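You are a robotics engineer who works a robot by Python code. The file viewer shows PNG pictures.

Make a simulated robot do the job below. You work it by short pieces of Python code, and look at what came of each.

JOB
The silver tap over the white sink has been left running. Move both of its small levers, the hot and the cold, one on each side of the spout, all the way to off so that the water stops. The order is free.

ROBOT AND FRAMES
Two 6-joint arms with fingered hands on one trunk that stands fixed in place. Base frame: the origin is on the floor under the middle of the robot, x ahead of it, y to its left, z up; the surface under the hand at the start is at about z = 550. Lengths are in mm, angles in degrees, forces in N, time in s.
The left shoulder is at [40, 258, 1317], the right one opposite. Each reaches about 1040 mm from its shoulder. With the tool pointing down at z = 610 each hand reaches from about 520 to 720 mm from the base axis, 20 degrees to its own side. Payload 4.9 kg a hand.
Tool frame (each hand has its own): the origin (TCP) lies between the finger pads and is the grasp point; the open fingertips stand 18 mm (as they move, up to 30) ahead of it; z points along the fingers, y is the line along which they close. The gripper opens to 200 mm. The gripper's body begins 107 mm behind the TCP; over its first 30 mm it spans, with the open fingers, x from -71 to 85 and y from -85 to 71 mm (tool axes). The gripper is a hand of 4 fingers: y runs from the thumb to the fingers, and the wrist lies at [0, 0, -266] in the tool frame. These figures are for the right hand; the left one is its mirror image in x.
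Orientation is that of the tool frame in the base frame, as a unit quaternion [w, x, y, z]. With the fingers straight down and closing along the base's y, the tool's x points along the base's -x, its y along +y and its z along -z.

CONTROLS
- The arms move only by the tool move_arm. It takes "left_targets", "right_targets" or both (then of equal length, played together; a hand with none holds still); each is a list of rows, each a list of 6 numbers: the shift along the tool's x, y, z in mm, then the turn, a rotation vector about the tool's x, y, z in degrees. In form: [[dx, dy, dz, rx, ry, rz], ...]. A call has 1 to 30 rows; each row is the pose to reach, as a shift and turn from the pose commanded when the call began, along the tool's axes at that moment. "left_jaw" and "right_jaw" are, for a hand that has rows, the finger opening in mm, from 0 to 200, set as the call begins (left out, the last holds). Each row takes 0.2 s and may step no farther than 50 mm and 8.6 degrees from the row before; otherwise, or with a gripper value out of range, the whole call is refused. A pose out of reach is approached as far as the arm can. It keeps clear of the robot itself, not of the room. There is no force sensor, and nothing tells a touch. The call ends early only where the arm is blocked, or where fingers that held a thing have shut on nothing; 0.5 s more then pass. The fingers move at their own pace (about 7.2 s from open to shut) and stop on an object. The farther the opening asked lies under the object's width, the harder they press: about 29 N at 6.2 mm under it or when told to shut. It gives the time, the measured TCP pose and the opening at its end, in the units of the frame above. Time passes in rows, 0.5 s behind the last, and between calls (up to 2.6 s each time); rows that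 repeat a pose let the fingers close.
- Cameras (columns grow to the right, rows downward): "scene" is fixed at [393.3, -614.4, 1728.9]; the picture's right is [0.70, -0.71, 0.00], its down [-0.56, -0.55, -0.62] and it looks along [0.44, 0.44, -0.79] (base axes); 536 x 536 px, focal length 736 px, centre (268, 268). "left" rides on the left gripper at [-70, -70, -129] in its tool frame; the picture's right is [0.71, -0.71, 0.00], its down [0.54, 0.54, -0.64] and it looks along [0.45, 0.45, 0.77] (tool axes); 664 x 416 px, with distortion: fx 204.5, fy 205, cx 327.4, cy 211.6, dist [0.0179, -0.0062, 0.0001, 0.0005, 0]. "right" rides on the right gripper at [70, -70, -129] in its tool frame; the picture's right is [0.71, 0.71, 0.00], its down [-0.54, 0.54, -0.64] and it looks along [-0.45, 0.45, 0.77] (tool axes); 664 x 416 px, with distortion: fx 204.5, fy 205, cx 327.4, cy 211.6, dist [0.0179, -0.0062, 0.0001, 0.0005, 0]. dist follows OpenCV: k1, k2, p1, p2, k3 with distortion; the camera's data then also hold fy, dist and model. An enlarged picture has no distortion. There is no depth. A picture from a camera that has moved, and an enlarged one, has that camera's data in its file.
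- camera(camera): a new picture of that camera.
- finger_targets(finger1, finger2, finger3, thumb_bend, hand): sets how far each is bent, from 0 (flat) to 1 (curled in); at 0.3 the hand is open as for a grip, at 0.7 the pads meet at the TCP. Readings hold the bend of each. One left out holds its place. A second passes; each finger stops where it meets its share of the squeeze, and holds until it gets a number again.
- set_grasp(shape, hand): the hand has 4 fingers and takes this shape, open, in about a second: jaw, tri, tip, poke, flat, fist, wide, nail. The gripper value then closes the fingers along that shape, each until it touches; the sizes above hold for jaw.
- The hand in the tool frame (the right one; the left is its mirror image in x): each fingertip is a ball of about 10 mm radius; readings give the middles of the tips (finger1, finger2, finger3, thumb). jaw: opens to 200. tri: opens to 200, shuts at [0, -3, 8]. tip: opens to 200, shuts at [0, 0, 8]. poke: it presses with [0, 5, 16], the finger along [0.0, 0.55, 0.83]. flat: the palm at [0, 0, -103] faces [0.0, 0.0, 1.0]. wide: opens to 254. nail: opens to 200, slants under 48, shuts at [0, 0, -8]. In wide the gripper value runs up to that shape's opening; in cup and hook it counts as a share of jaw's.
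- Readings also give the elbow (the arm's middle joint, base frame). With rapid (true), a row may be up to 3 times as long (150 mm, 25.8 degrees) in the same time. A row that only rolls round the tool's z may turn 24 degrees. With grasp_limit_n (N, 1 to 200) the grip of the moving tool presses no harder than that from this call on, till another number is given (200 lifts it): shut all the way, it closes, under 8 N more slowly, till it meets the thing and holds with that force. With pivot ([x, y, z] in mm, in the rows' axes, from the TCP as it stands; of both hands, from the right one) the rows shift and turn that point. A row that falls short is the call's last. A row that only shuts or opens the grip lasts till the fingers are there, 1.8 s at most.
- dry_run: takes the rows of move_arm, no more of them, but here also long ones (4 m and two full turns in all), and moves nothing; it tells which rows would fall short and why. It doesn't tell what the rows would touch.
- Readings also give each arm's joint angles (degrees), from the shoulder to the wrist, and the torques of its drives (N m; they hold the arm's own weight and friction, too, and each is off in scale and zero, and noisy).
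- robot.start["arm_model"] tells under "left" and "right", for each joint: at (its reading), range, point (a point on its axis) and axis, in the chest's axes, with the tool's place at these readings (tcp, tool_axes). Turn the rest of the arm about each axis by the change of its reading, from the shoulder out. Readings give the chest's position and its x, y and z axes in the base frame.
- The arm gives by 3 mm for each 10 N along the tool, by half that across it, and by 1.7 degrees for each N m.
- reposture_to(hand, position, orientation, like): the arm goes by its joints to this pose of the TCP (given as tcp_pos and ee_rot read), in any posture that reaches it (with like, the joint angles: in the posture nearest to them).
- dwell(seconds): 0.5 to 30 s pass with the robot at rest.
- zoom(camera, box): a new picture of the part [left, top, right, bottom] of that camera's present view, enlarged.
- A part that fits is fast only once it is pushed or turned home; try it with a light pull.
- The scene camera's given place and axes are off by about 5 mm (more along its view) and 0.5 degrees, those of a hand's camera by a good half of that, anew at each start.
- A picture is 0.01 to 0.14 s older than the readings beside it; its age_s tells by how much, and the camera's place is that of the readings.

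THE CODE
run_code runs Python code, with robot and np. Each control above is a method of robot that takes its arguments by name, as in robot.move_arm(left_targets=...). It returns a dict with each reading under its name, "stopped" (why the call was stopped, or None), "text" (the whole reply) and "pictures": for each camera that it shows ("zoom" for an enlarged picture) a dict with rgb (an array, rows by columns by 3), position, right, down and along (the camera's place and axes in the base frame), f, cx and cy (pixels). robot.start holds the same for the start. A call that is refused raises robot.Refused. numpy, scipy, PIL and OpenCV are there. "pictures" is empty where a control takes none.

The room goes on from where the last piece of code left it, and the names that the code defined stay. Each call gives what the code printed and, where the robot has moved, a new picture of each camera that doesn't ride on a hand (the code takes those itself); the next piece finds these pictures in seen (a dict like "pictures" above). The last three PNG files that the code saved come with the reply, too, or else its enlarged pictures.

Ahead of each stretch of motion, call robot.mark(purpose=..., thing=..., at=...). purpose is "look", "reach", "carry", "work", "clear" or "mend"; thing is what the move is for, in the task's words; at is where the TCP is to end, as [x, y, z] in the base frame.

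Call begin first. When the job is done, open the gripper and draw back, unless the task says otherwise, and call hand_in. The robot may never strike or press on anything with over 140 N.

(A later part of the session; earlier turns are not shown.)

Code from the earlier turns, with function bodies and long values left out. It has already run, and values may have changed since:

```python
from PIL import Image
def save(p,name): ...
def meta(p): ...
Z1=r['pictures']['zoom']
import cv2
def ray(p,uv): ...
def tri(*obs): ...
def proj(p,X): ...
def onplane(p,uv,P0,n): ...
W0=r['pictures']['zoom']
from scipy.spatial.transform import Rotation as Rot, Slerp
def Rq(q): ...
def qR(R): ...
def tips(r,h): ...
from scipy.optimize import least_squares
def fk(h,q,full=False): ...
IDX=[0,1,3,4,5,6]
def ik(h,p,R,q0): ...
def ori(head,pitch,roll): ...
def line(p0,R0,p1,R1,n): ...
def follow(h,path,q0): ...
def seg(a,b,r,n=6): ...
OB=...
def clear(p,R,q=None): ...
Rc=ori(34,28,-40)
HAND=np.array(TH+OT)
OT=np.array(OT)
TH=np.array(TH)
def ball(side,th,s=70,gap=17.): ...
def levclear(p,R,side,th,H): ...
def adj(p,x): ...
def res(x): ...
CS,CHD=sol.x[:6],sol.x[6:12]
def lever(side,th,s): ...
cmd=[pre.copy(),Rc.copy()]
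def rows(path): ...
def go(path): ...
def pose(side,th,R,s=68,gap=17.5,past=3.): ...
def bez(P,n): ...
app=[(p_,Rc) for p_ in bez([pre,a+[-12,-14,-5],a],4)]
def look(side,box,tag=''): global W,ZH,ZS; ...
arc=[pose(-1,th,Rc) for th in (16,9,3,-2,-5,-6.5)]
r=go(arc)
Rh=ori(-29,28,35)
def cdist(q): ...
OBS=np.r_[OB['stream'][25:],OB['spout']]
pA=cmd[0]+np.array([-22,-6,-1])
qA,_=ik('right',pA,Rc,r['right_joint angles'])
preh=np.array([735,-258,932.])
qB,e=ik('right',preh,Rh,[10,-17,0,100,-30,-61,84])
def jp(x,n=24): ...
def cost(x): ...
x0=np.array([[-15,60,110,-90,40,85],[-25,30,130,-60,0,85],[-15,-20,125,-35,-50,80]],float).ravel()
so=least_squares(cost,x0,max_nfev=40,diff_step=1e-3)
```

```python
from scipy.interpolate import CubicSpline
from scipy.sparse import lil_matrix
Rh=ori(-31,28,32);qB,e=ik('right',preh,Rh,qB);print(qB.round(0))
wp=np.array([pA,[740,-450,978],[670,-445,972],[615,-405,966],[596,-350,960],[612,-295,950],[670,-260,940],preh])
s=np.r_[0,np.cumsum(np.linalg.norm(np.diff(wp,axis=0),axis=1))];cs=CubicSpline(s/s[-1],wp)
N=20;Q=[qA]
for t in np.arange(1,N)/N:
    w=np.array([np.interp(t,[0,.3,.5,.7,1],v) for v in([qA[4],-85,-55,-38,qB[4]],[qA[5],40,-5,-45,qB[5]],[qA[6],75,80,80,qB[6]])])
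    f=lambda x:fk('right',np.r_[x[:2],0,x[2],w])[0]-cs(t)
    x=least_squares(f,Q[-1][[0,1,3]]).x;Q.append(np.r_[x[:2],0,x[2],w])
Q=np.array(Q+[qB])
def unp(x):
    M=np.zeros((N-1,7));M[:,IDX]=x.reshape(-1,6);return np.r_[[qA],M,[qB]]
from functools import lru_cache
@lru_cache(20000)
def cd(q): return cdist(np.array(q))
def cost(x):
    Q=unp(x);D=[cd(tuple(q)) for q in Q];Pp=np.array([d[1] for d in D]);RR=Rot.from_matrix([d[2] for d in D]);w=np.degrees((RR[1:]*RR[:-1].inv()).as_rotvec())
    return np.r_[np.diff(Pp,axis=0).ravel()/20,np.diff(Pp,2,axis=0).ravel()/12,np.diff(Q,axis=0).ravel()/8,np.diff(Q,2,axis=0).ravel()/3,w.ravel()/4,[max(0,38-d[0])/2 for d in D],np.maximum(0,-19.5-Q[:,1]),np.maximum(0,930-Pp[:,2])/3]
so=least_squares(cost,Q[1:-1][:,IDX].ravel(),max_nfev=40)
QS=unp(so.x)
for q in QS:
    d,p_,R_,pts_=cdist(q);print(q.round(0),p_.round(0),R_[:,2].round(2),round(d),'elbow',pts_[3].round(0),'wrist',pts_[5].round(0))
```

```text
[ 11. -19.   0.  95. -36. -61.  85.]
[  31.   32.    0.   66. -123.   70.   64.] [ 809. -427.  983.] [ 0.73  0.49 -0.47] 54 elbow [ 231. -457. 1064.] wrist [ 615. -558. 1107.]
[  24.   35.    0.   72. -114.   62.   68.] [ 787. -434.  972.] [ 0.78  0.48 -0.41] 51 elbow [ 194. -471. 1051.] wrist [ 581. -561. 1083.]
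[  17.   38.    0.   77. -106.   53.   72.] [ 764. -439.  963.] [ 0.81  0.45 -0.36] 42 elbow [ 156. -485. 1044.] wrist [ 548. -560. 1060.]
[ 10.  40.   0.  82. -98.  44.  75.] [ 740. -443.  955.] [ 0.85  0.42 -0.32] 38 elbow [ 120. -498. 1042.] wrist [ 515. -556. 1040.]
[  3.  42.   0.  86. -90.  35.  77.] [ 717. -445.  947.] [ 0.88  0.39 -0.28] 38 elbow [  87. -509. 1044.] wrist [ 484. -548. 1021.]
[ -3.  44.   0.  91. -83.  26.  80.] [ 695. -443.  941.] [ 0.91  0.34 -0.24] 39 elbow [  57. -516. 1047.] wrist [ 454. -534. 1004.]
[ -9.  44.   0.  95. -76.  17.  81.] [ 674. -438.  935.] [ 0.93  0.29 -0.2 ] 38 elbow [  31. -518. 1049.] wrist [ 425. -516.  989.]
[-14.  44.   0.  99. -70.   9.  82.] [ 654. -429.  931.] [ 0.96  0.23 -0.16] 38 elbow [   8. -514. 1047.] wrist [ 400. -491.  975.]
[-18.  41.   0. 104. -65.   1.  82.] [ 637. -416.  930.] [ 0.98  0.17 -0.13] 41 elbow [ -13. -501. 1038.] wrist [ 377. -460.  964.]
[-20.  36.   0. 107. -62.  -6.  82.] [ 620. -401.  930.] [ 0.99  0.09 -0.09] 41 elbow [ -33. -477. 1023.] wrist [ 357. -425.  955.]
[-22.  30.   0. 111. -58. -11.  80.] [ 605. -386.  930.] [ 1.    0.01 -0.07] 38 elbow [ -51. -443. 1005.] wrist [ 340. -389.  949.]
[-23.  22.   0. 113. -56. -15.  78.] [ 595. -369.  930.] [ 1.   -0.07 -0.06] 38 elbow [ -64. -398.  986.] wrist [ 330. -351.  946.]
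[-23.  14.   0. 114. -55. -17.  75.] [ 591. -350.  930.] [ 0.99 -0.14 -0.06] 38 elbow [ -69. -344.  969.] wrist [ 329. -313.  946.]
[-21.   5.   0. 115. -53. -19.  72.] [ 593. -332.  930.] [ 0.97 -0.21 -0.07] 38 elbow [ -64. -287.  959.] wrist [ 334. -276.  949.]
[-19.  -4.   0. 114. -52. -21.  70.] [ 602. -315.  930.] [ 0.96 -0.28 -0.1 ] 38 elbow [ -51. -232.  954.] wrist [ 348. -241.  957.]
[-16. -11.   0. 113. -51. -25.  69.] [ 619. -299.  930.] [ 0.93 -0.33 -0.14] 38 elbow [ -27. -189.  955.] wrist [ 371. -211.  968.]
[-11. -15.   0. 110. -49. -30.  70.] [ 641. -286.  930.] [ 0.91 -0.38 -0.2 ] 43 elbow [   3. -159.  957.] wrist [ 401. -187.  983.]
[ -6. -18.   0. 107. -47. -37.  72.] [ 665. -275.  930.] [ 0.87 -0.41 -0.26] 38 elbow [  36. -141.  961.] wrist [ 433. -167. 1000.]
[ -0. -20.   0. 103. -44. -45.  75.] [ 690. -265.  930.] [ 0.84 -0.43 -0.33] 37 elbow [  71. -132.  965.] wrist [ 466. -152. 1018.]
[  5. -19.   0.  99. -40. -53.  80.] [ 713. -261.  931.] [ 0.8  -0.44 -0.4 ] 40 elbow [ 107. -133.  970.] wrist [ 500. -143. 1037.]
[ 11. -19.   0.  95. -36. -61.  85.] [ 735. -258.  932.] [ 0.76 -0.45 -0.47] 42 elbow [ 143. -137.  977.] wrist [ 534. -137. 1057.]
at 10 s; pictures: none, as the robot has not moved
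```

```python
def cost2(x):
    Q=unp(x);D=[cd(tuple(q)) for q in Q]
    return np.r_[cost(x),[max(0,1035-d[3][5][2])/4 for d in D],[max(0,d[1][2]-985)/4 for d in D]]
so=least_squares(cost2,so.x,max_nfev=50)
QS=unp(so.x)
for q in QS:
    d,p_,R_,pts_=cdist(q);print(q.round(0),p_.round(0),R_[:,2].round(2),round(d),'elbow',pts_[3].round(0),'wrist',pts_[5].round(0))
swing=[fk('right',q) for q in QS]
print([round(np.degrees(Rot.from_matrix(a[1].T@b[1]).magnitude()),1) for a,b in zip(swing,swing[1:])])
print([round(np.linalg.norm(a[0]-b[0])) for a,b in zip(swing,swing[1:])])
print(robot.dry_run(right_targets=rows(swing))['text'])
```

```text
[  31.   32.    0.   66. -123.   70.   64.] [ 809. -427.  983.] [ 0.73  0.49 -0.47] 54 elbow [ 231. -457. 1064.] wrist [ 615. -558. 1107.]
[  23.   37.    0.   73. -110.   62.   66.] [ 778. -433.  982.] [ 0.77  0.51 -0.39] 48 elbow [ 186. -479. 1053.] wrist [ 574. -568. 1084.]
[ 14.  41.   0.  79. -97.  54.  68.] [ 747. -436.  982.] [ 0.8   0.51 -0.31] 41 elbow [ 142. -501. 1051.] wrist [ 535. -573. 1065.]
[  6.  45.   0.  84. -84.  46.  69.] [ 716. -438.  983.] [ 0.82  0.51 -0.26] 38 elbow [ 102. -521. 1059.] wrist [ 498. -573. 1051.]
[ -1.  49.   0.  90. -71.  37.  69.] [ 689. -438.  984.] [ 0.85  0.48 -0.21] 42 elbow [  67. -541. 1074.] wrist [ 464. -567. 1041.]
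[ -9.  54.   0.  95. -59.  27.  69.] [ 666. -434.  985.] [ 0.87  0.45 -0.19] 47 elbow [  40. -558. 1094.] wrist [ 435. -555. 1036.]
[-15.  57.   0. 101. -47.  18.  68.] [ 647. -427.  985.] [ 0.89  0.41 -0.18] 48 elbow [  21. -571. 1114.] wrist [ 410. -536. 1035.]
[-20.  60.   0. 106. -35.   8.  67.] [ 633. -417.  985.] [ 0.91  0.36 -0.19] 47 elbow [   8. -579. 1129.] wrist [ 390. -512. 1035.]
[-23.  60.   0. 111. -25.  -1.  65.] [ 621. -404.  982.] [ 0.93  0.29 -0.2 ] 42 elbow [  -2. -580. 1131.] wrist [ 373. -483. 1035.]
[-25.  57.   0. 116. -16. -10.  62.] [ 609. -391.  978.] [ 0.95  0.22 -0.21] 38 elbow [ -14. -571. 1120.] wrist [ 357. -451. 1034.]
[-25.  52.   0. 120. -10. -18.  59.] [ 599. -377.  974.] [ 0.96  0.15 -0.23] 37 elbow [ -28. -550. 1094.] wrist [ 343. -417. 1034.]
[-24.  43.   0. 123.  -5. -25.  56.] [ 593. -362.  973.] [ 0.97  0.08 -0.23] 38 elbow [ -42. -512. 1056.] wrist [ 335. -384. 1035.]
[-23.  33.   0. 125.  -2. -31.  52.] [ 591. -348.  972.] [ 0.97  0.01 -0.23] 38 elbow [ -51. -458. 1015.] wrist [ 333. -351. 1035.]
[-21.  21.   0. 125.  -1. -36.  49.] [ 594. -333.  969.] [ 0.97 -0.06 -0.25] 38 elbow [ -52. -390.  979.] wrist [ 336. -318. 1034.]
[-18.   9.   0. 124.  -3. -39.  47.] [ 601. -318.  962.] [ 0.95 -0.12 -0.27] 38 elbow [ -43. -316.  957.] wrist [ 347. -285. 1034.]
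[-15.  -1.   0. 122.  -7. -42.  47.] [ 614. -301.  952.] [ 0.93 -0.18 -0.31] 40 elbow [ -24. -248.  948.] wrist [ 366. -252. 1034.]
[-11. -10.   0. 118. -13. -45.  50.] [ 632. -282.  941.] [ 0.91 -0.23 -0.35] 38 elbow [   2. -192.  950.] wrist [ 391. -220. 1035.]
[ -6. -16.   0. 114. -19. -48.  55.] [ 654. -264.  933.] [ 0.87 -0.28 -0.4 ] 37 elbow [  33. -155.  957.] wrist [ 422. -191. 1039.]
[ -1. -18.   0. 108. -25. -52.  63.] [ 680. -255.  930.] [ 0.84 -0.33 -0.44] 38 elbow [  68. -139.  963.] wrist [ 458. -168. 1046.]
[  5. -19.   0. 102. -31. -57.  74.] [ 708. -255.  930.] [ 0.8  -0.39 -0.46] 42 elbow [ 105. -136.  969.] wrist [ 495. -152. 1052.]
[ 11. -19.   0.  95. -36. -61.  85.] [ 735. -258.  932.] [ 0.76 -0.45 -0.47] 42 elbow [ 143. -137.  977.] wrist [ 534. -137. 1057.]
[np.float64(5.9), np.float64(5.3), np.float64(4.9), np.float64(4.6), np.float64(4.5), np.float64(4.7), np.float64(5.3), np.float64(5.9), np.float64(6.3), np.float64(6.7), np.float64(7.3), np.float64(7.7), np.float64(7.9), np.float64(7.8), np.float64(7.3), np.float64(6.6), np.float64(5.8), np.float64(5.3), np.float64(5.8), np.float64(6.2)]
[31, 32, 30, 27, 24, 20, 18, 18, 18, 18, 16, 15, 15, 18, 24, 28, 29, 28, 28, 27]
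right hand would fall short: row 17, 18, 19, 20, 21 (row 17: the arm would meet the robot's body; short by 3.0 mm and 1.0 degrees; no clear posture reaches the last pose from here; it does with the tool turned by [19.0, 18.0, 14.0] degrees about the base axes)
right fingertips at the last pose, as now bent (base frame): [[728.0, -220.0, 966.0], [708.0, -263.0, 977.0], [683.0, -261.0, 934.0], [740.0, -263.0, 932.0]]
at 10 s; pictures: scene
```

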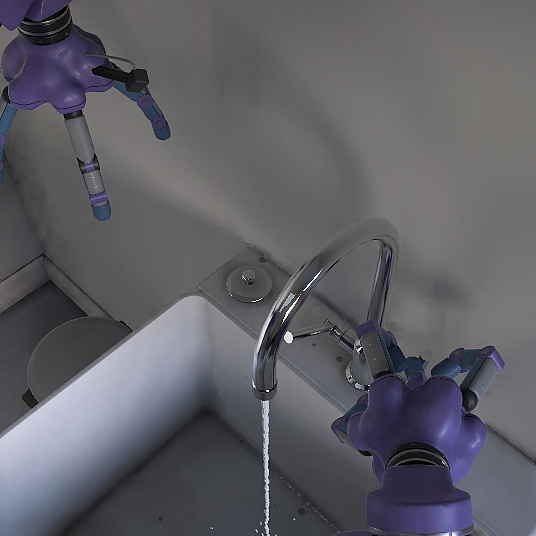

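```python
import re
for j1,j3 in [(-20,125),(-10,118),(0,108),(10,97),(18,88),(28,80)]:
    j2s=np.arange(4,-21,-2)
    path=swing[:15]+[fk('right',[j1,j2,0,j3,-15,-48,55]) for j2 in j2s]
    t=robot.dry_run(right_targets=rows(path))['text'].split('\n')[0]
    m=re.search(r'row (\d+)',t);print(j1,j2s[int(m.group(1))-16] if m else None,t[:170])
```

```text
-20 -10 right hand would fall short: row 23, 24, 25, 26, 27, 28 (row 23: the arm would meet the robot's body; short by 5.0 mm and 2.0 degrees; no clear posture reaches the last p
-10 -10 right hand would fall short: row 23, 24, 25, 26, 27, 28 (row 23: the arm would meet the robot's body; short by 5.0 mm and 1.0 degrees; no clear posture reaches the last p
0 -10 right hand would fall short: row 23, 24, 25, 26, 27, 28 (row 23: the arm would meet the robot's body; short by 7.0 mm and 1.0 degrees; no clear posture reaches the last p
10 -10 right hand would fall short: row 23, 24, 25, 26, 27, 28 (row 23: the arm would meet the robot's body; short by 11.0 mm and 1.0 degrees; no clear posture reaches the last 
18 -10 right hand would fall short: row 23, 24, 25, 26, 27, 28 (row 23: the arm would meet the robot's body; short by 8.0 mm and 1.0 degrees; no clear posture reaches the last p
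28 -14 right hand would fall short: row 25, 26, 27, 28 (row 25: the arm would meet the robot's body; short by 18.0 mm and 2.0 degrees; no clear posture reaches the last pose fro
at 10 s; pictures: scene
```

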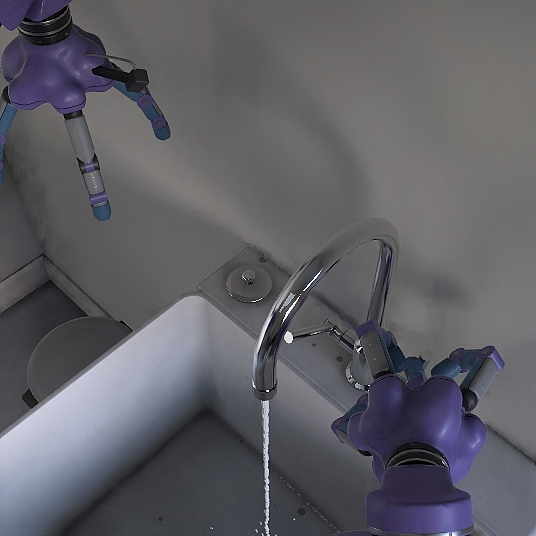

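```python
out=[]
for hd in (-18,-22,-26,-30):
  for pi in (24,32,40,48):
    for ro in (20,35,50):
        R_=ori(hd,pi,ro);q=[20,-8,0,89,-30,-61,84];j2=[];cl=[];lc=[];lt=[]
        for th in (65,30,-5):
            p_,_=pose(1,th,R_);q,e=ik('right',p_,R_,q);c=clear(p_,R_,q);j2.append(q[1]);cl.append((c['stream'],c['spout'],c['wall']));lc.append(levclear(p_,R_,1,th,OT));lt.append(levclear(p_,R_,1,th,TH[:12]))
        if min(j2)>-7.5: print(hd,pi,ro,'j2',np.round(j2,1),np.min(cl,axis=0),min(lc),min(lt),(R_@[0,.55,.83]).round(2))
```

```text
-18 40 20 j2 [-6.4 -6.2 -5.6] [14 13 30] 17.6 4.4 [ 0.86 -0.48 -0.14]
-18 40 35 j2 [-6.4 -6.3 -5.6] [14  6 21] 18.1 3.4 [ 0.78 -0.59 -0.19]
-18 40 50 j2 [-6.4 -6.3 -5.6] [20 14 16] 16.3 2.0 [ 0.69 -0.67 -0.26]
-18 48 20 j2 [-4.9 -4.8 -4.2] [17  7 19] 17.8 1.6 [ 0.84 -0.47 -0.27]
-18 48 35 j2 [-4.9 -4.8 -4.2] [15 -5 11] 17.3 0.6 [ 0.75 -0.58 -0.32]
-18 48 50 j2 [-4.9 -4.8 -4.2] [18  2  3] 16.0 -0.8 [ 0.65 -0.65 -0.38]
-22 48 20 j2 [-6.5 -6.3 -5.6] [15  6 16] 17.6 1.4 [ 0.8  -0.53 -0.27]
-22 48 35 j2 [-6.5 -6.3 -5.6] [18 -2  6] 17.5 0.4 [ 0.71 -0.63 -0.32]
-22 48 50 j2 [-6.5 -6.3 -5.6] [25  7  0] 16.2 -0.9 [ 0.6  -0.7  -0.38]
at 10 s; pictures: none, as the robot has not moved
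```

```python
OT=[]
for d in ([1,0],[-1,0],[0,1]):
    f=lambda a,z:[d[0]*a,d[1]*a,z]
    OT+=seg(f(54,-112),f(90,-55),15)+seg(f(90,-55),f(59,-31),13)+seg(f(59,-31),f(34,-38),11)
OT+=seg([40,-40,-140],[72,-72,-132],20,3)+[[47*np.cos(a),47*np.sin(a),z,24] for a in np.arange(4)*np.pi/2 for z in(-125,-145)]+[[0,0,-145,60]]+seg([0,0,-170],[0,0,-266],52)
OT=np.array(OT);HAND=np.r_[TH,OT];OB['stream'][:,3]=5;OBS=np.r_[OB['stream'][25:],OB['spout']];cd.cache_clear()
for hd in (-12,-14,-16,-18):
  for pi in (20,26,32):
    for ro in (35,45,55):
        R_=ori(hd,pi,ro);q=[20,-8,0,89,-30,-61,84];j2=[];cl=[];lc=[];lt=[]
        for th in (65,45,20,-5):
            p_,_=pose(1,th,R_,past=1);q,e=ik('right',p_,R_,q);c=clear(p_,R_,q);j2.append(q[1]);cl.append((c['stream'],c['spout'],c['wall']));lc.append(levclear(p_,R_,1,th,OT));lt.append(levclear(p_,R_,1,th,TH[:12]))
        if min(j2)>-7.8: print(hd,pi,ro,'j2',np.round(j2,1),np.min(cl,axis=0),min(lc),min(lt),(R_@[0,.55,.83]).round(2))
```

```text
-12 20 35 j2 [-5.2 -5.3 -5.1 -4.7] [15 31 36] 24.3 10.8 [ 0.85 -0.5   0.14]
-12 20 45 j2 [-5.2 -5.3 -5.2 -4.7] [21 28 36] 23.7 10.0 [ 0.81 -0.57  0.08]
-12 20 55 j2 [-5.2 -5.3 -5.2 -4.8] [29 27 36] 22.2 9.0 [ 0.77 -0.63  0.01]
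-12 26 35 j2 [-5.  -5.  -4.8 -4.4] [14 24 35] 23.1 8.9 [ 0.86 -0.5   0.04]
-12 26 45 j2 [-5.  -5.  -4.8 -4.4] [20 23 36] 22.4 8.1 [ 0.82 -0.57 -0.01]
-12 26 55 j2 [-5.  -5.  -4.8 -4.4] [28 23 36] 20.9 7.1 [ 0.77 -0.62 -0.08]
-12 32 35 j2 [-4.5 -4.5 -4.3 -4. ] [14 14 35] 22.1 7.0 [ 0.86 -0.5  -0.06]
-12 32 45 j2 [-4.5 -4.5 -4.3 -4. ] [18 17 34] 21.2 6.2 [ 0.81 -0.57 -0.11]
-12 32 55 j2 [-4.5 -4.5 -4.4 -4. ] [27 18 32] 19.9 5.2 [ 0.76 -0.62 -0.17]
-14 20 35 j2 [-6.5 -6.6 -6.4 -5.9] [17 32 36] 24.2 10.8 [ 0.83 -0.53  0.14]
-14 20 45 j2 [-6.5 -6.6 -6.4 -5.9] [23 30 36] 23.7 10.0 [ 0.79 -0.6   0.08]
-14 20 55 j2 [-6.5 -6.6 -6.4 -5.9] [31 29 36] 22.3 9.0 [ 0.75 -0.65  0.01]
-14 26 35 j2 [-6.2 -6.3 -6.  -5.5] [16 26 35] 23.0 8.9 [ 0.84 -0.53  0.04]
-14 26 45 j2 [-6.2 -6.3 -6.  -5.5] [21 25 36] 22.4 8.1 [ 0.8  -0.6  -0.01]
-14 26 55 j2 [-6.2 -6.3 -6.1 -5.6] [31 25 36] 21.0 7.1 [ 0.75 -0.65 -0.08]
-14 32 35 j2 [-5.7 -5.7 -5.5 -5. ] [15 16 35] 22.0 6.9 [ 0.84 -0.53 -0.06]
-14 32 45 j2 [-5.7 -5.7 -5.5 -5. ] [20 19 32] 21.3 6.1 [ 0.79 -0.6  -0.11]
-14 32 55 j2 [-5.7 -5.7 -5.5 -5. ] [30 20 31] 19.9 5.2 [ 0.74 -0.65 -0.17]
-16 26 35 j2 [-7.4 -7.5 -7.2 -6.6] [16 28 35] 22.9 8.9 [ 0.82 -0.56  0.04]
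-16 26 45 j2 [-7.4 -7.5 -7.2 -6.6] [23 26 35] 22.4 8.1 [ 0.77 -0.63 -0.01]
-16 26 55 j2 [-7.4 -7.5 -7.2 -6.6] [33 27 36] 21.0 7.1 [ 0.73 -0.68 -0.08]
-16 32 35 j2 [-6.8 -6.9 -6.6 -6. ] [15 18 33] 21.9 6.9 [ 0.82 -0.56 -0.06]
-16 32 45 j2 [-6.8 -6.9 -6.6 -6. ] [22 21 31] 21.3 6.1 [ 0.77 -0.62 -0.11]
-16 32 55 j2 [-6.8 -6.9 -6.6 -6. ] [33 22 29] 20.0 5.2 [ 0.71 -0.67 -0.17]
at 10 s; pictures: none, as the robot has not moved
```

```python
Rh=ori(-14.5,23,55);Rp=ori(-11,23,52);preh=np.array([738,-260,927.])
qB,e=ik('right',preh,Rp,[10,-7,0,95,-35,-50,100]);print(qB.round(1),e)
N=22
Q0=CubicSpline(np.linspace(0,1,len(QS)),QS)(np.linspace(0,1,N+1));Q0+=np.outer(np.linspace(0,1,N+1)**3,qB-Q0[-1])
def cost3(x):
    Q=unp(x);D=[cd(tuple(q)) for q in Q];Pp=np.array([d[1] for d in D]);RR=Rot.from_matrix([d[2] for d in D]);w=np.degrees((RR[1:]*RR[:-1].inv()).as_rotvec())
    return np.r_[np.diff(Pp,axis=0).ravel()/20,np.diff(Pp,2,axis=0).ravel()/10,np.diff(Q,axis=0).ravel()/8,np.diff(Q,2,axis=0).ravel()/3,w.ravel()/3,np.maximum(0,np.linalg.norm(w,axis=1)-7.8)*2,[max(0,34-d[0])/2 for d in D],np.maximum(0,-7-Q[:,1])*3,np.maximum(0,926-Pp[:,2])/3,[max(0,1028-d[3][5][2])/4 for d in D],np.maximum(0,Pp[:,2]-983)/4]
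so=least_squares(cost3,Q0[1:-1][:,IDX].ravel(),max_nfev=70)
QT=unp(so.x)
for q in QT:
    d,p_,R_,pts_=cdist(q);print(q.round(0),p_.round(0),R_[:,2].round(2),round(d),'elbow',pts_[3].round(0),'wrist',pts_[5].round(0),clear(p_,R_)['overdeck'])
swing=[fk('right',q) for q in QT]
print([float(round(np.degrees(Rot.from_matrix(a[1].T@b[1]).magnitude()),1)) for a,b in zip(swing,swing[1:])])
print(robot.dry_run(right_targets=rows(swing+[pose(1,th,Rh,past=2) for th in (65,45,20,-6)]))['text'])
```

```text
[  5.2  -7.6   0.  101.   -9.3 -46.7  78.4] 3.7181439237986293e-13
[  31.   32.    0.   66. -123.   70.   64.] [ 809. -427.  983.] [ 0.73  0.49 -0.47] 55 elbow [ 231. -457. 1064.] wrist [ 615. -558. 1107.] 59
[  24.   36.    0.   72. -111.   63.   67.] [ 782. -432.  981.] [ 0.77  0.51 -0.39] 49 elbow [ 191. -476. 1053.] wrist [ 578. -567. 1085.] 44
[  16.   40.    0.   77. -100.   55.   69.] [ 754. -435.  980.] [ 0.79  0.51 -0.33] 41 elbow [ 151. -495. 1050.] wrist [ 543. -571. 1066.] 33
[  9.  43.   0.  82. -88.  48.  70.] [ 727. -437.  980.] [ 0.82  0.51 -0.27] 39 elbow [ 114. -513. 1053.] wrist [ 509. -571. 1051.] 24
[  2.  47.   0.  87. -76.  40.  71.] [ 701. -436.  981.] [ 0.84  0.49 -0.22] 40 elbow [  80. -529. 1063.] wrist [ 477. -566. 1039.] 19
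[ -5.  50.   0.  92. -65.  31.  71.] [ 679. -434.  982.] [ 0.87  0.46 -0.19] 44 elbow [  52. -544. 1077.] wrist [ 448. -557. 1032.] 17
[-11.  54.   0.  97. -53.  23.  70.] [ 659. -428.  983.] [ 0.89  0.43 -0.17] 47 elbow [  30. -557. 1093.] wrist [ 424. -542. 1028.] 18
[-16.  56.   0. 102. -42.  15.  69.] [ 644. -420.  984.] [ 0.91  0.39 -0.16] 46 elbow [  14. -567. 1108.] wrist [ 403. -523. 1027.] 20
[-20.  57.   0. 107. -32.   6.  67.] [ 631. -408.  983.] [ 0.93  0.34 -0.17] 44 elbow [   3. -571. 1117.] wrist [ 385. -499. 1027.] 23
[-23.  57.   0. 112. -23.  -1.  65.] [ 619. -396.  981.] [ 0.94  0.29 -0.18] 37 elbow [  -8. -569. 1115.] wrist [ 369. -472. 1027.] 26
[-24.  54.   0. 116. -15.  -9.  62.] [ 609. -382.  977.] [ 0.95  0.23 -0.19] 34 elbow [ -19. -559. 1103.] wrist [ 356. -444. 1027.] 29
[-24.  49.   0. 119.  -8. -15.  59.] [ 601. -368.  975.] [ 0.96  0.18 -0.2 ] 33 elbow [ -31. -539. 1081.] wrist [ 345. -416. 1028.] 33
[-24.  42.   0. 121.  -2. -20.  56.] [ 597. -353.  974.] [ 0.97  0.13 -0.2 ] 34 elbow [ -41. -508. 1051.] wrist [ 340. -388. 1028.] 39
[-22.  34.   0. 123.   2. -25.  52.] [ 598. -339.  972.] [ 0.97  0.08 -0.21] 34 elbow [ -46. -466. 1019.] wrist [ 339. -362. 1028.] 46
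[-20.  25.   0. 123.   5. -29.  48.] [ 602. -324.  969.] [ 0.97  0.04 -0.22] 36 elbow [ -46. -417.  990.] wrist [ 343. -336. 1028.] 52
[-18.  17.   0. 123.   7. -33.  46.] [ 609. -308.  965.] [ 0.97  0.01 -0.24] 40 elbow [ -40. -364.  967.] wrist [ 351. -310. 1028.] 51
[-16.   8.   0. 121.   7. -36.  44.] [ 620. -289.  958.] [ 0.97 -0.02 -0.26] 40 elbow [ -27. -311.  952.] wrist [ 364. -285. 1028.] 46
[-13.   1.   0. 119.   7. -39.  44.] [ 636. -269.  950.] [ 0.96 -0.03 -0.29] 34 elbow [  -9. -264.  946.] wrist [ 381. -261. 1028.] 34
[ -9.  -4.   0. 116.   6. -41.  45.] [ 655. -251.  942.] [ 0.95 -0.04 -0.32] 33 elbow [  13. -231.  944.] wrist [ 403. -241. 1027.] 22
[ -5.  -6.   0. 112.   4. -43.  50.] [ 679. -241.  937.] [ 0.94 -0.05 -0.34] 34 elbow [  40. -215.  945.] wrist [ 430. -229. 1028.] 13
[ -1.  -7.   0. 108.   1. -44.  57.] [ 704. -240.  932.] [ 0.93 -0.07 -0.36] 34 elbow [  66. -211.  946.] wrist [ 457. -222. 1028.] 5
[  2.  -7.   0. 104.  -3. -45.  67.] [ 725. -247.  929.] [ 0.92 -0.11 -0.38] 32 elbow [  89. -210.  949.] wrist [ 480. -218. 1029.] -2
[  5.  -8.   0. 101.  -9. -47.  78.] [ 738. -260.  927.] [ 0.9  -0.18 -0.39] 26 elbow [ 107. -208.  952.] wrist [ 498. -213. 1031.] -6
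[5.6, 5.2, 5.0, 4.8, 4.6, 4.6, 4.8, 5.2, 5.6, 5.8, 6.0, 6.3, 6.3, 6.2, 6.1, 5.8, 5.5, 5.1, 4.7, 5.2, 6.4, 7.2]
every row is in reach
right fingertips at the last pose, as now bent (base frame): [[810.0, -250.0, 1023.0], [795.0, -296.0, 1016.0], [779.0, -282.0, 972.0], [834.0, -280.0, 982.0]]
at 10 s; pictures: scene
```

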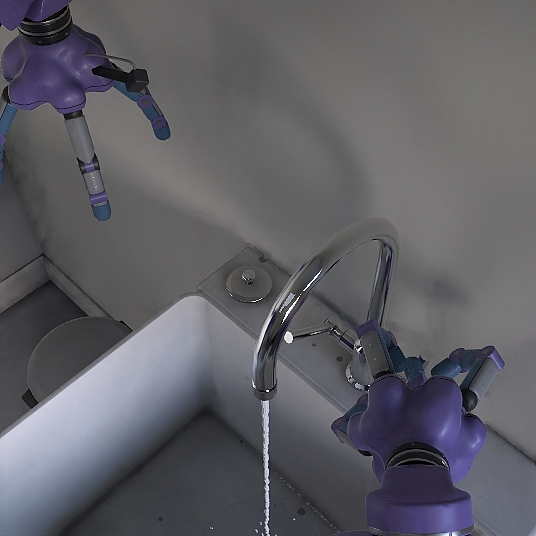

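```python
robot.mark(purpose='reach',thing='hot lever',at=swing[-1][0].round(1).tolist())
r=go(swing)
look(1,[270,280,440,450])
```

```text
t 15.1 stopped None
tcp_pos [735.4, -259.9, 927.2]
ee_rot [0.229, 0.81, 0.195, 0.504]
fingertips [[34.2, 0.2, -37.4], [0.0, 35.0, -39.2], [-33.5, -0.7, -39.1], [0.1, -0.1, 7.7]]
joint angles [4.9, -7.7, 0.0, 101.2, -9.2, -46.2, 78.1]
joint torques [16.01, -3.11, 1.02, 12.41, -0.36, 1.1, -0.17]
tip [ 742.4 -261.1  924.2]
cmd [ 738. -260.  927.] cmd tip [ 745.4 -261.2  924.2]
at 15 s; pictures: scene, a.png, b.png, w.png
```

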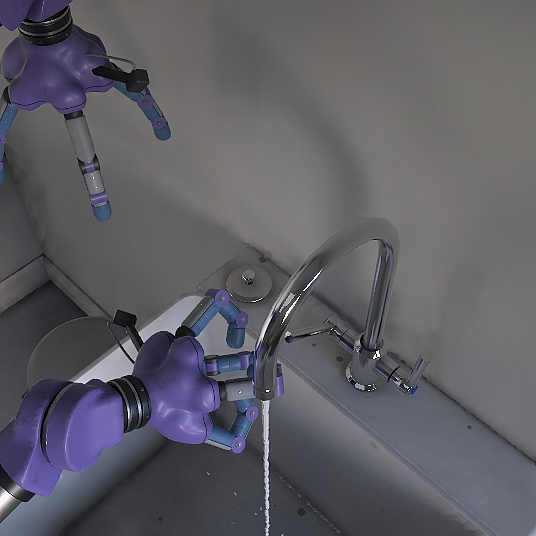

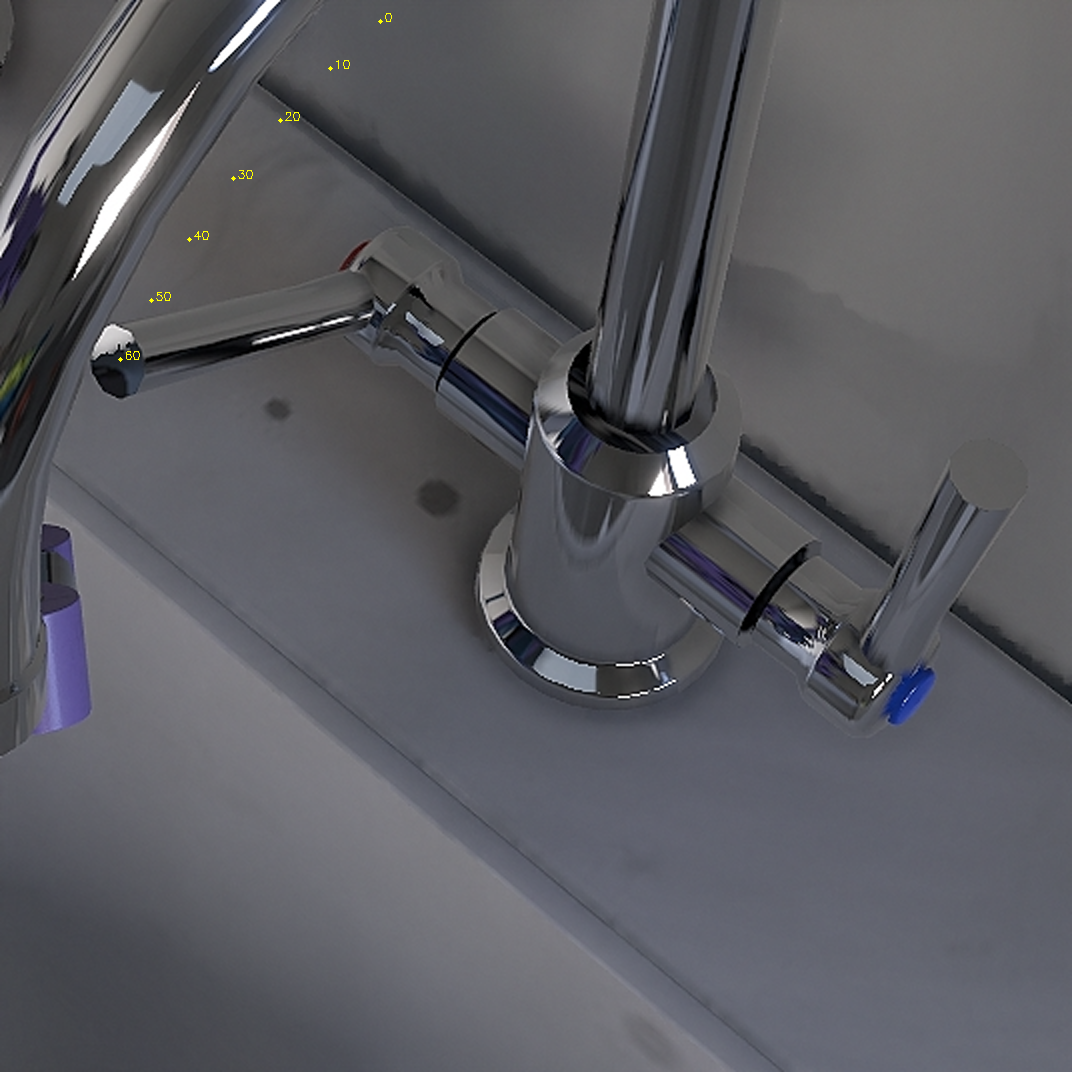

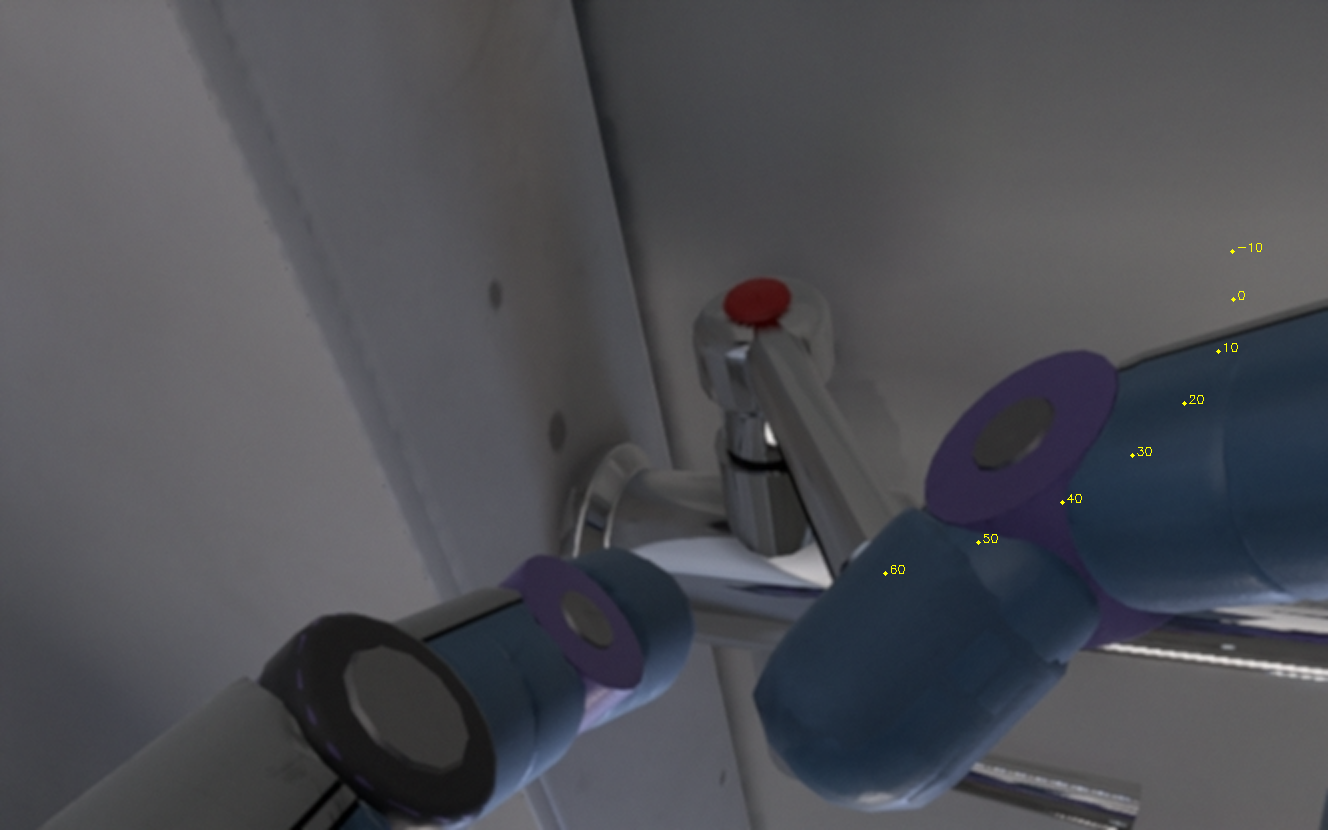

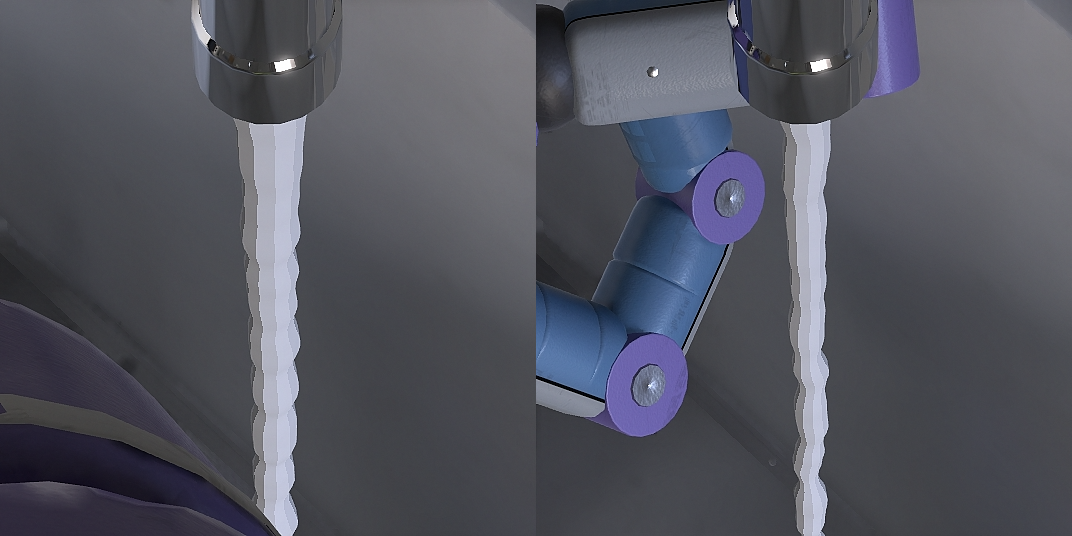

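```python
print('red',tri((adj(ZH,CHD),(379,151)),(adj(Z1,CS),(310,192))))
a=pose(1,65,Rh,past=2)[0]
app=line(cmd[0],cmd[1],a,Rh,3)
arc=[pose(1,th,Rh,past=2) for th in (58,51,44,37,30,23,16,9,3,-2,-4.5,-6)]
cl=[levclear(p_,R_,1,60.5,HAND) for p_,R_ in app];print(cl,[min(clear(*x)['stream'],clear(*x)['spout']) for x in app+arc])
t=robot.dry_run(right_targets=rows(app+arc))['text'];print(t)
if t.startswith('every') and min(cl)>2:
    robot.mark(purpose='work',thing='hot lever',at=arc[-1][0].round(1).tolist())
    r=go(app+arc)
    look(1,[270,240,380,350])
```

```text
red (array([ 845.99628147, -274.61184123,  910.48883428]), [0.4, 0.4])
[np.float64(17.0), np.float64(10.8), np.float64(6.0)] [27, 28, 31, 32, 34, 34, 31, 30, 31, 32, 35, 35, 30, 28, 26]
every row is in reach
right fingertips at the last pose, as now bent (base frame): [[810.0, -250.0, 1023.0], [795.0, -296.0, 1016.0], [779.0, -282.0, 972.0], [836.0, -277.0, 979.0]]
t 18.6 stopped None
tcp_pos [826.3, -276.2, 983.0]
ee_rot [0.232, 0.822, 0.15, 0.499]
fingertips [[34.2, 0.2, -37.4], [0.0, 35.0, -39.2], [-33.5, -0.7, -39.1], [0.3, 5.2, 4.7]]
joint angles [21.2, -6.0, 0.0, 88.6, -11.2, -52.9, 88.5]
joint torques [25.46, -3.85, 0.87, 12.24, 0.4, 2.51, -0.18]
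tip [ 830.7 -281.6  984.1]
cmd [ 828.9 -275.2  982.3] cmd tip [ 836.2 -276.9  979.5]
at 19 s; pictures: scene, a.png, b.png, w.png
```

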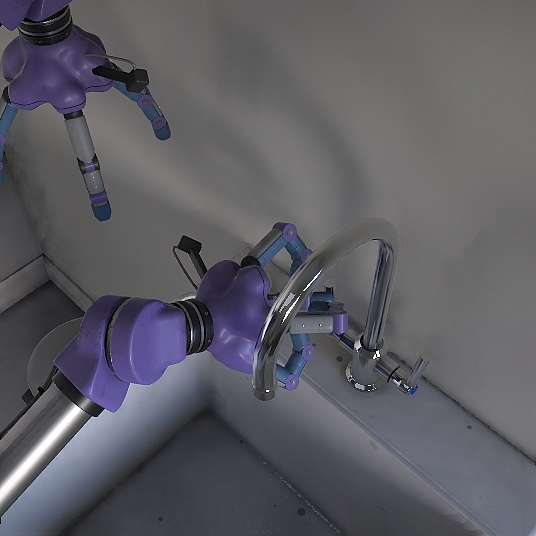

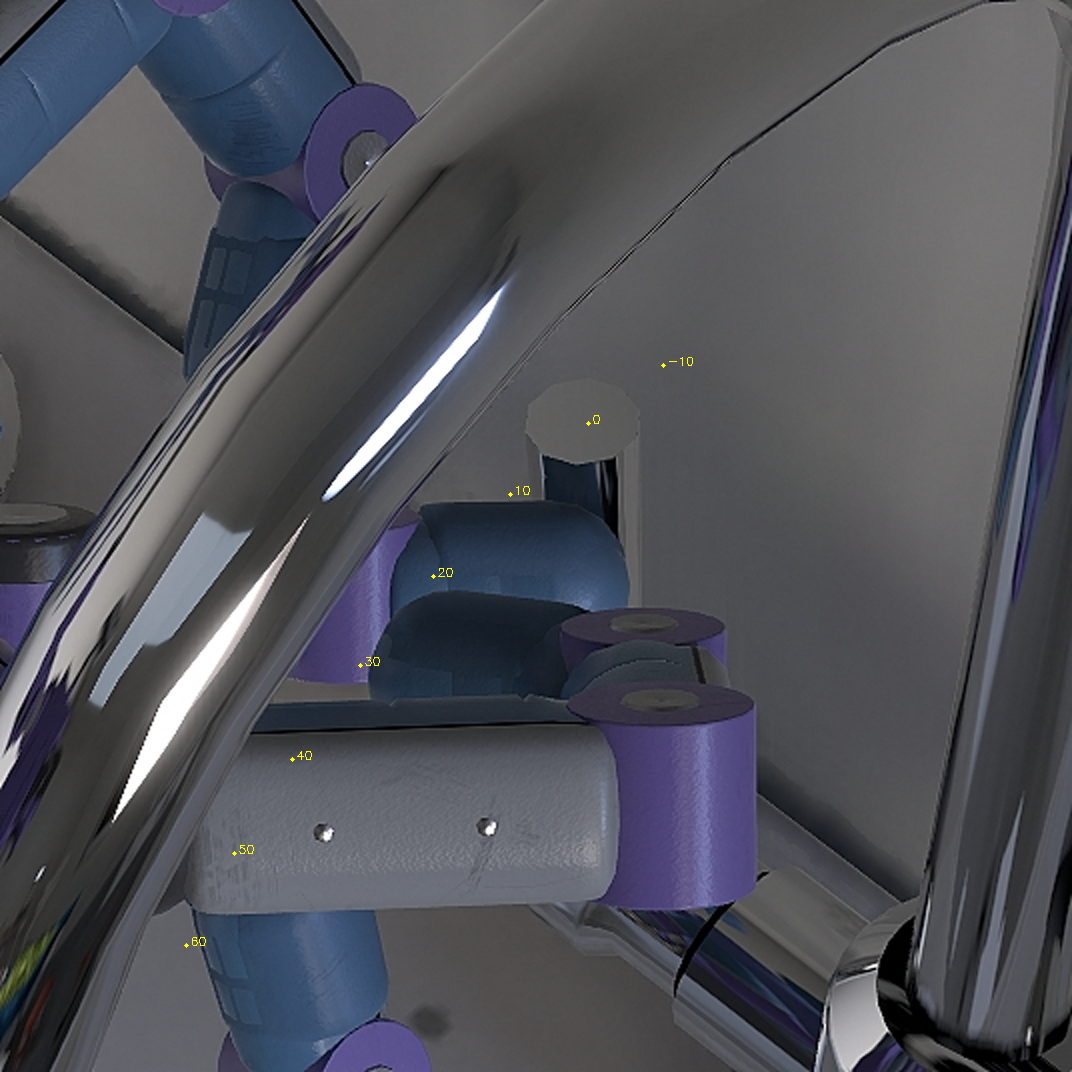

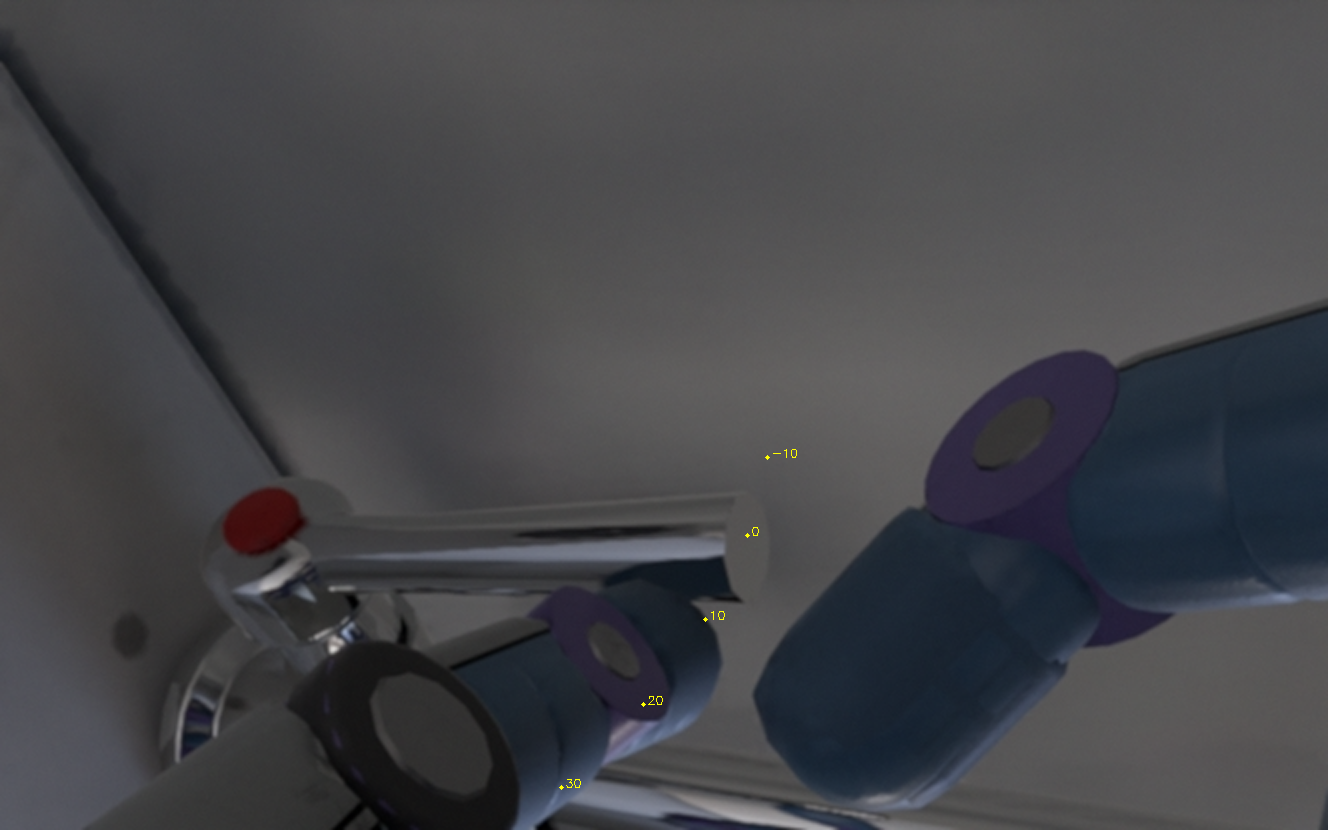

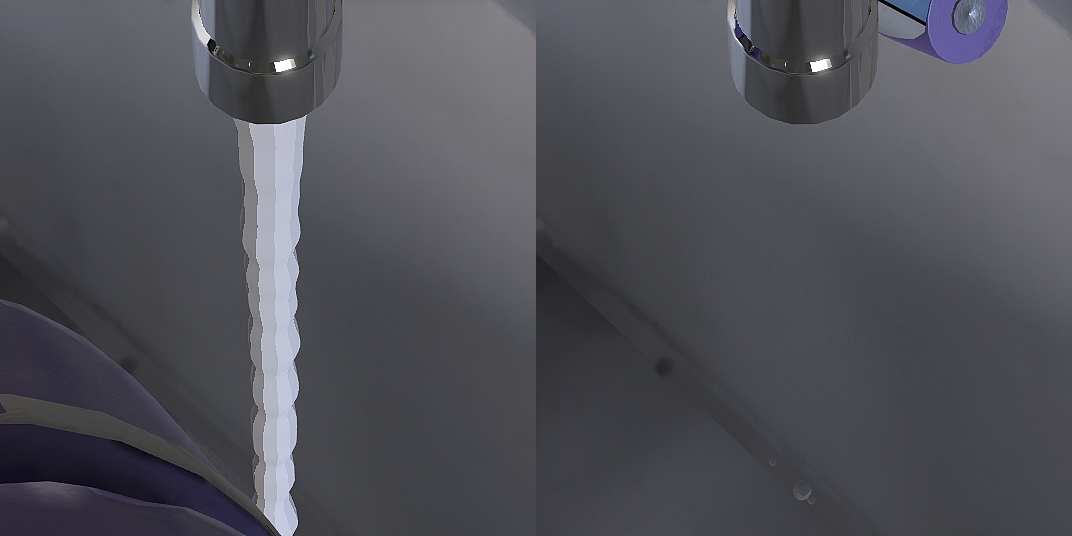

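```python
pe=np.array([620,-205,1020.]);Re=ori(5,23,50)
ps=bez([cmd[0],cmd[0]+[-55,5,0],[700,-235,1000],pe],7)
back=[(p_,x[1]) for p_,x in zip(ps,line(cmd[0],cmd[1],pe,Re,7))]
Qb,Eb=follow('right',back,r['right_joint angles']);cl=[clear(p_,R_,q)['spout'] for (p_,R_),q in zip(back,Qb)]
op=pe+np.array([[110,0,8],[0,110,8],[-110,0,8],[0,-110,8]])@Re.T
oc=(np.linalg.norm(op[:,None]-OB['spout'][None,:,:3],axis=2)-25).min();print(Qb[:,1].round(1),cl,oc)
t=robot.dry_run(right_targets=rows(back))['text'];print(t)
if t.startswith('every') and min(cl)>20 and oc>30:
    robot.mark(purpose='clear',thing='hot lever',at=pe.tolist())
    r=go(back)
    if r['stopped'] is None:
        r=robot.set_grasp(shape='jaw',hand='right');print(r['right_grip_width'])
    p=robot.zoom(camera='scene',box=[240,260,450,470])['pictures']['zoom']
    im=cv2.resize(p['rgb'],None,fx=2,fy=2,interpolation=cv2.INTER_CUBIC)
    for sd in(1,-1):
        for th in (0,5):
            cv2.circle(im,tuple(int(round(2*x)) for x in proj(adj(p,CS),lever(sd,th,84.7))),2,(255,255,0) if th==0 else (255,0,0),-1)
    Image.fromarray(im).save('final.png')
```

```text
[ -5.4  -5.2  -5.5  -6.2  -7.5  -9.4 -12.2] [31, 27, 24, 18, 19, 36, 62] 38.78011883298129
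right hand would fall short: row 6, 7 (row 6: the arm would meet the robot's body; short by 9.0 mm and 1.0 degrees; no clear posture reaches the last pose from here; it does with the tool turned by [4.0, 10.0, 11.0] degrees about the base axes)
right fingertips at the last pose, as now bent (base frame): [[593.0, -185.0, 1059.0], [595.0, -234.0, 1056.0], [576.0, -231.0, 1011.0], [626.0, -208.0, 1021.0]]
at 19 s; pictures: scene
```

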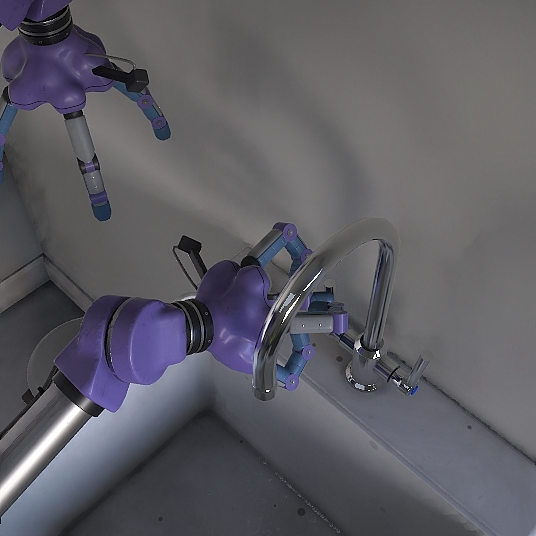

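```python
pe=np.array([630,-190,1000.]);Re=ori(14,22,42)
ps=bez([cmd[0],cmd[0]+[-55,12,-3],[700,-212,985],pe],7)
back=[(p_,x[1]) for p_,x in zip(ps,line(cmd[0],cmd[1],pe,Re,7))]
Qb,Eb=follow('right',back,r['right_joint angles']);cl=[clear(p_,R_,q)['spout'] for (p_,R_),q in zip(back,Qb)]
op=pe+np.array([[110,0,8],[0,110,8],[-110,0,8],[0,-110,8]])@Re.T
oc=(np.linalg.norm(op[:,None]-OB['spout'][None,:,:3],axis=2)-25).min()
lt=tips(r,'left');LH=np.array([t+[0,0,z] for t in lt for z in (0,30,60,90)])
lc=min((np.linalg.norm(op[:,None]-LH[None],axis=2)-25).min(),(np.linalg.norm((pe+HAND[:,:3]@Re.T)[:,None]-LH[None],axis=2)-HAND[:,3:4]-13).min())
print(Qb.round(1),cl,oc,lc)
t=robot.dry_run(right_targets=rows(back))['text'];print(t)
if t.startswith('every') and min(cl)>24 and oc>30 and lc>30:
    robot.mark(purpose='clear',thing='hot lever',at=pe.tolist())
    r=go(back)
    if r['stopped'] is None:
        r=robot.set_grasp(shape='jaw',hand='right');print(r['right_grip_width'])
    p=robot.zoom(camera='scene',box=[240,260,450,470])['pictures']['zoom']
    im=cv2.resize(p['rgb'],None,fx=2,fy=2,interpolation=cv2.INTER_CUBIC)
    for sd in(1,-1):
        for th in (0,5):
            cv2.circle(im,tuple(int(round(2*x)) for x in proj(adj(p,CS),lever(sd,th,84.7))),2,(255,255,0) if th==0 else (255,0,0),-1)
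    Image.fromarray(im).save('final.png')
```

```text
[[ 16.9  -5.1   0.   94.1  -4.8 -52.   80.3]
 [ 12.5  -4.6   0.   99.9   1.6 -52.1  72.3]
 [  8.1  -4.5   0.  105.4   7.8 -52.9  64.7]
 [  3.9  -4.4   0.  110.8  14.  -54.1  57.6]
 [ -0.2  -4.3   0.  115.9  20.  -55.9  50.9]
 [ -4.   -3.9   0.  120.7  26.  -58.2  45.2]
 [ -7.6  -2.5   0.  125.4  32.1 -60.8  40.8]] [32, 31, 33, 35, 40, 53, 71] 76.91976181197383 59.28356640038231
every row is in reach
right fingertips at the last pose, as now bent (base frame): [[598.0, -172.0, 1035.0], [610.0, -219.0, 1039.0], [593.0, -225.0, 993.0], [637.0, -192.0, 1002.0]]
t 20.5 stopped None
tcp_pos [630.9, -188.5, 998.5]
ee_rot [0.165, 0.712, 0.426, 0.533]
fingertips [[34.2, 0.2, -37.4], [0.0, 35.0, -39.2], [-33.5, -0.7, -39.1], [-0.2, 0.0, 7.9]]
joint angles [-7.5, -3.5, 0.0, 125.2, 31.4, -61.0, 40.3]
joint torques [10.51, -1.47, 1.15, 11.68, 0.38, 1.29, -0.09]
tip [ 638.  -186.9  995.4]
cmd [ 630. -190. 1000.] cmd tip [ 637.2 -187.9  997.3]
190.6
at 21 s; pictures: scene, final.png
```

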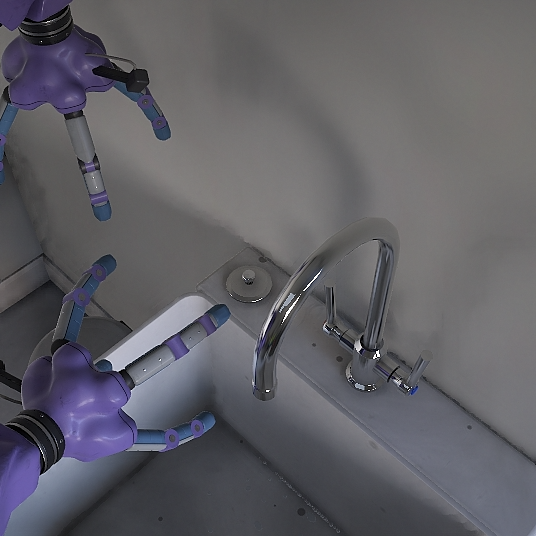

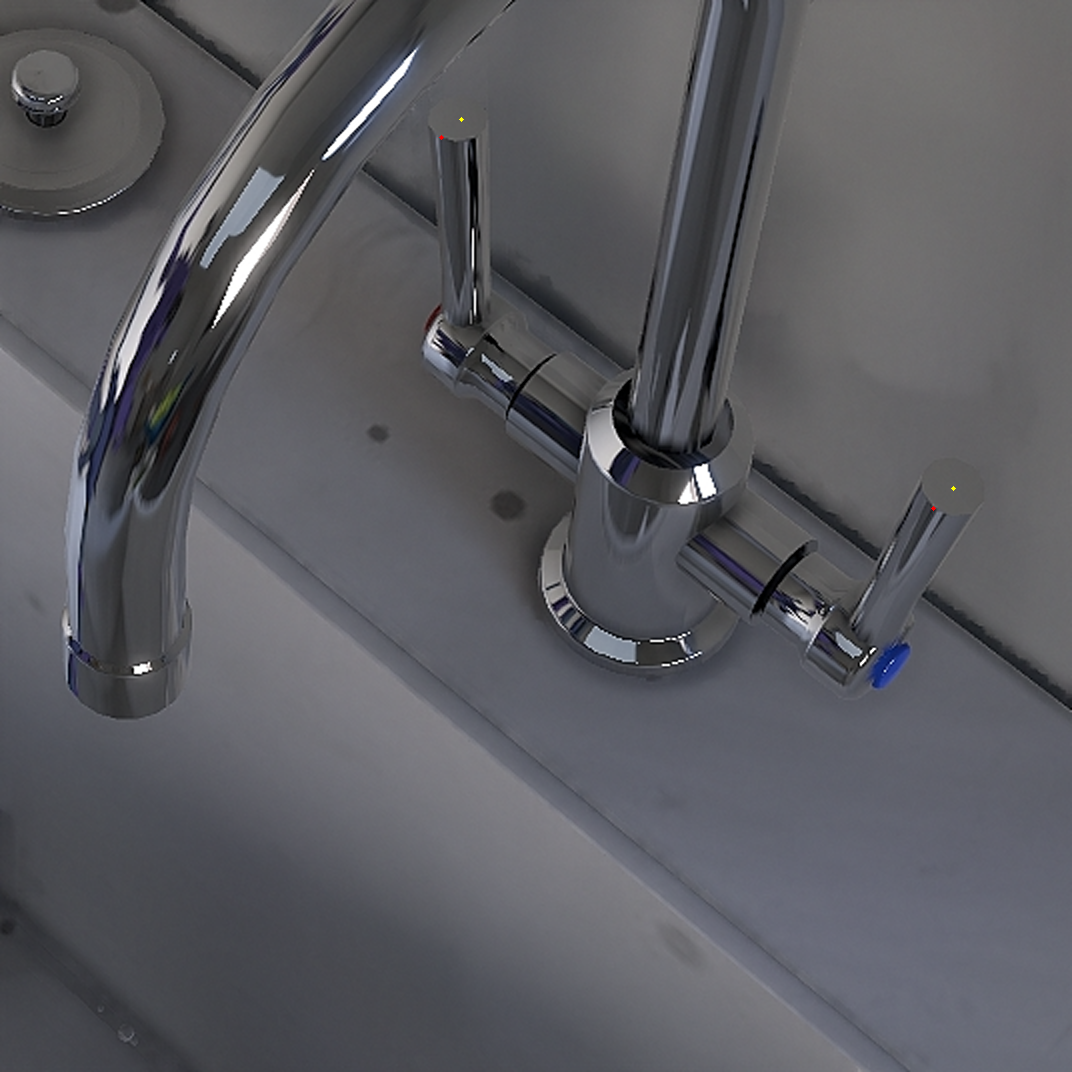

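Request:
hand_in()

```text
Handed in.
```

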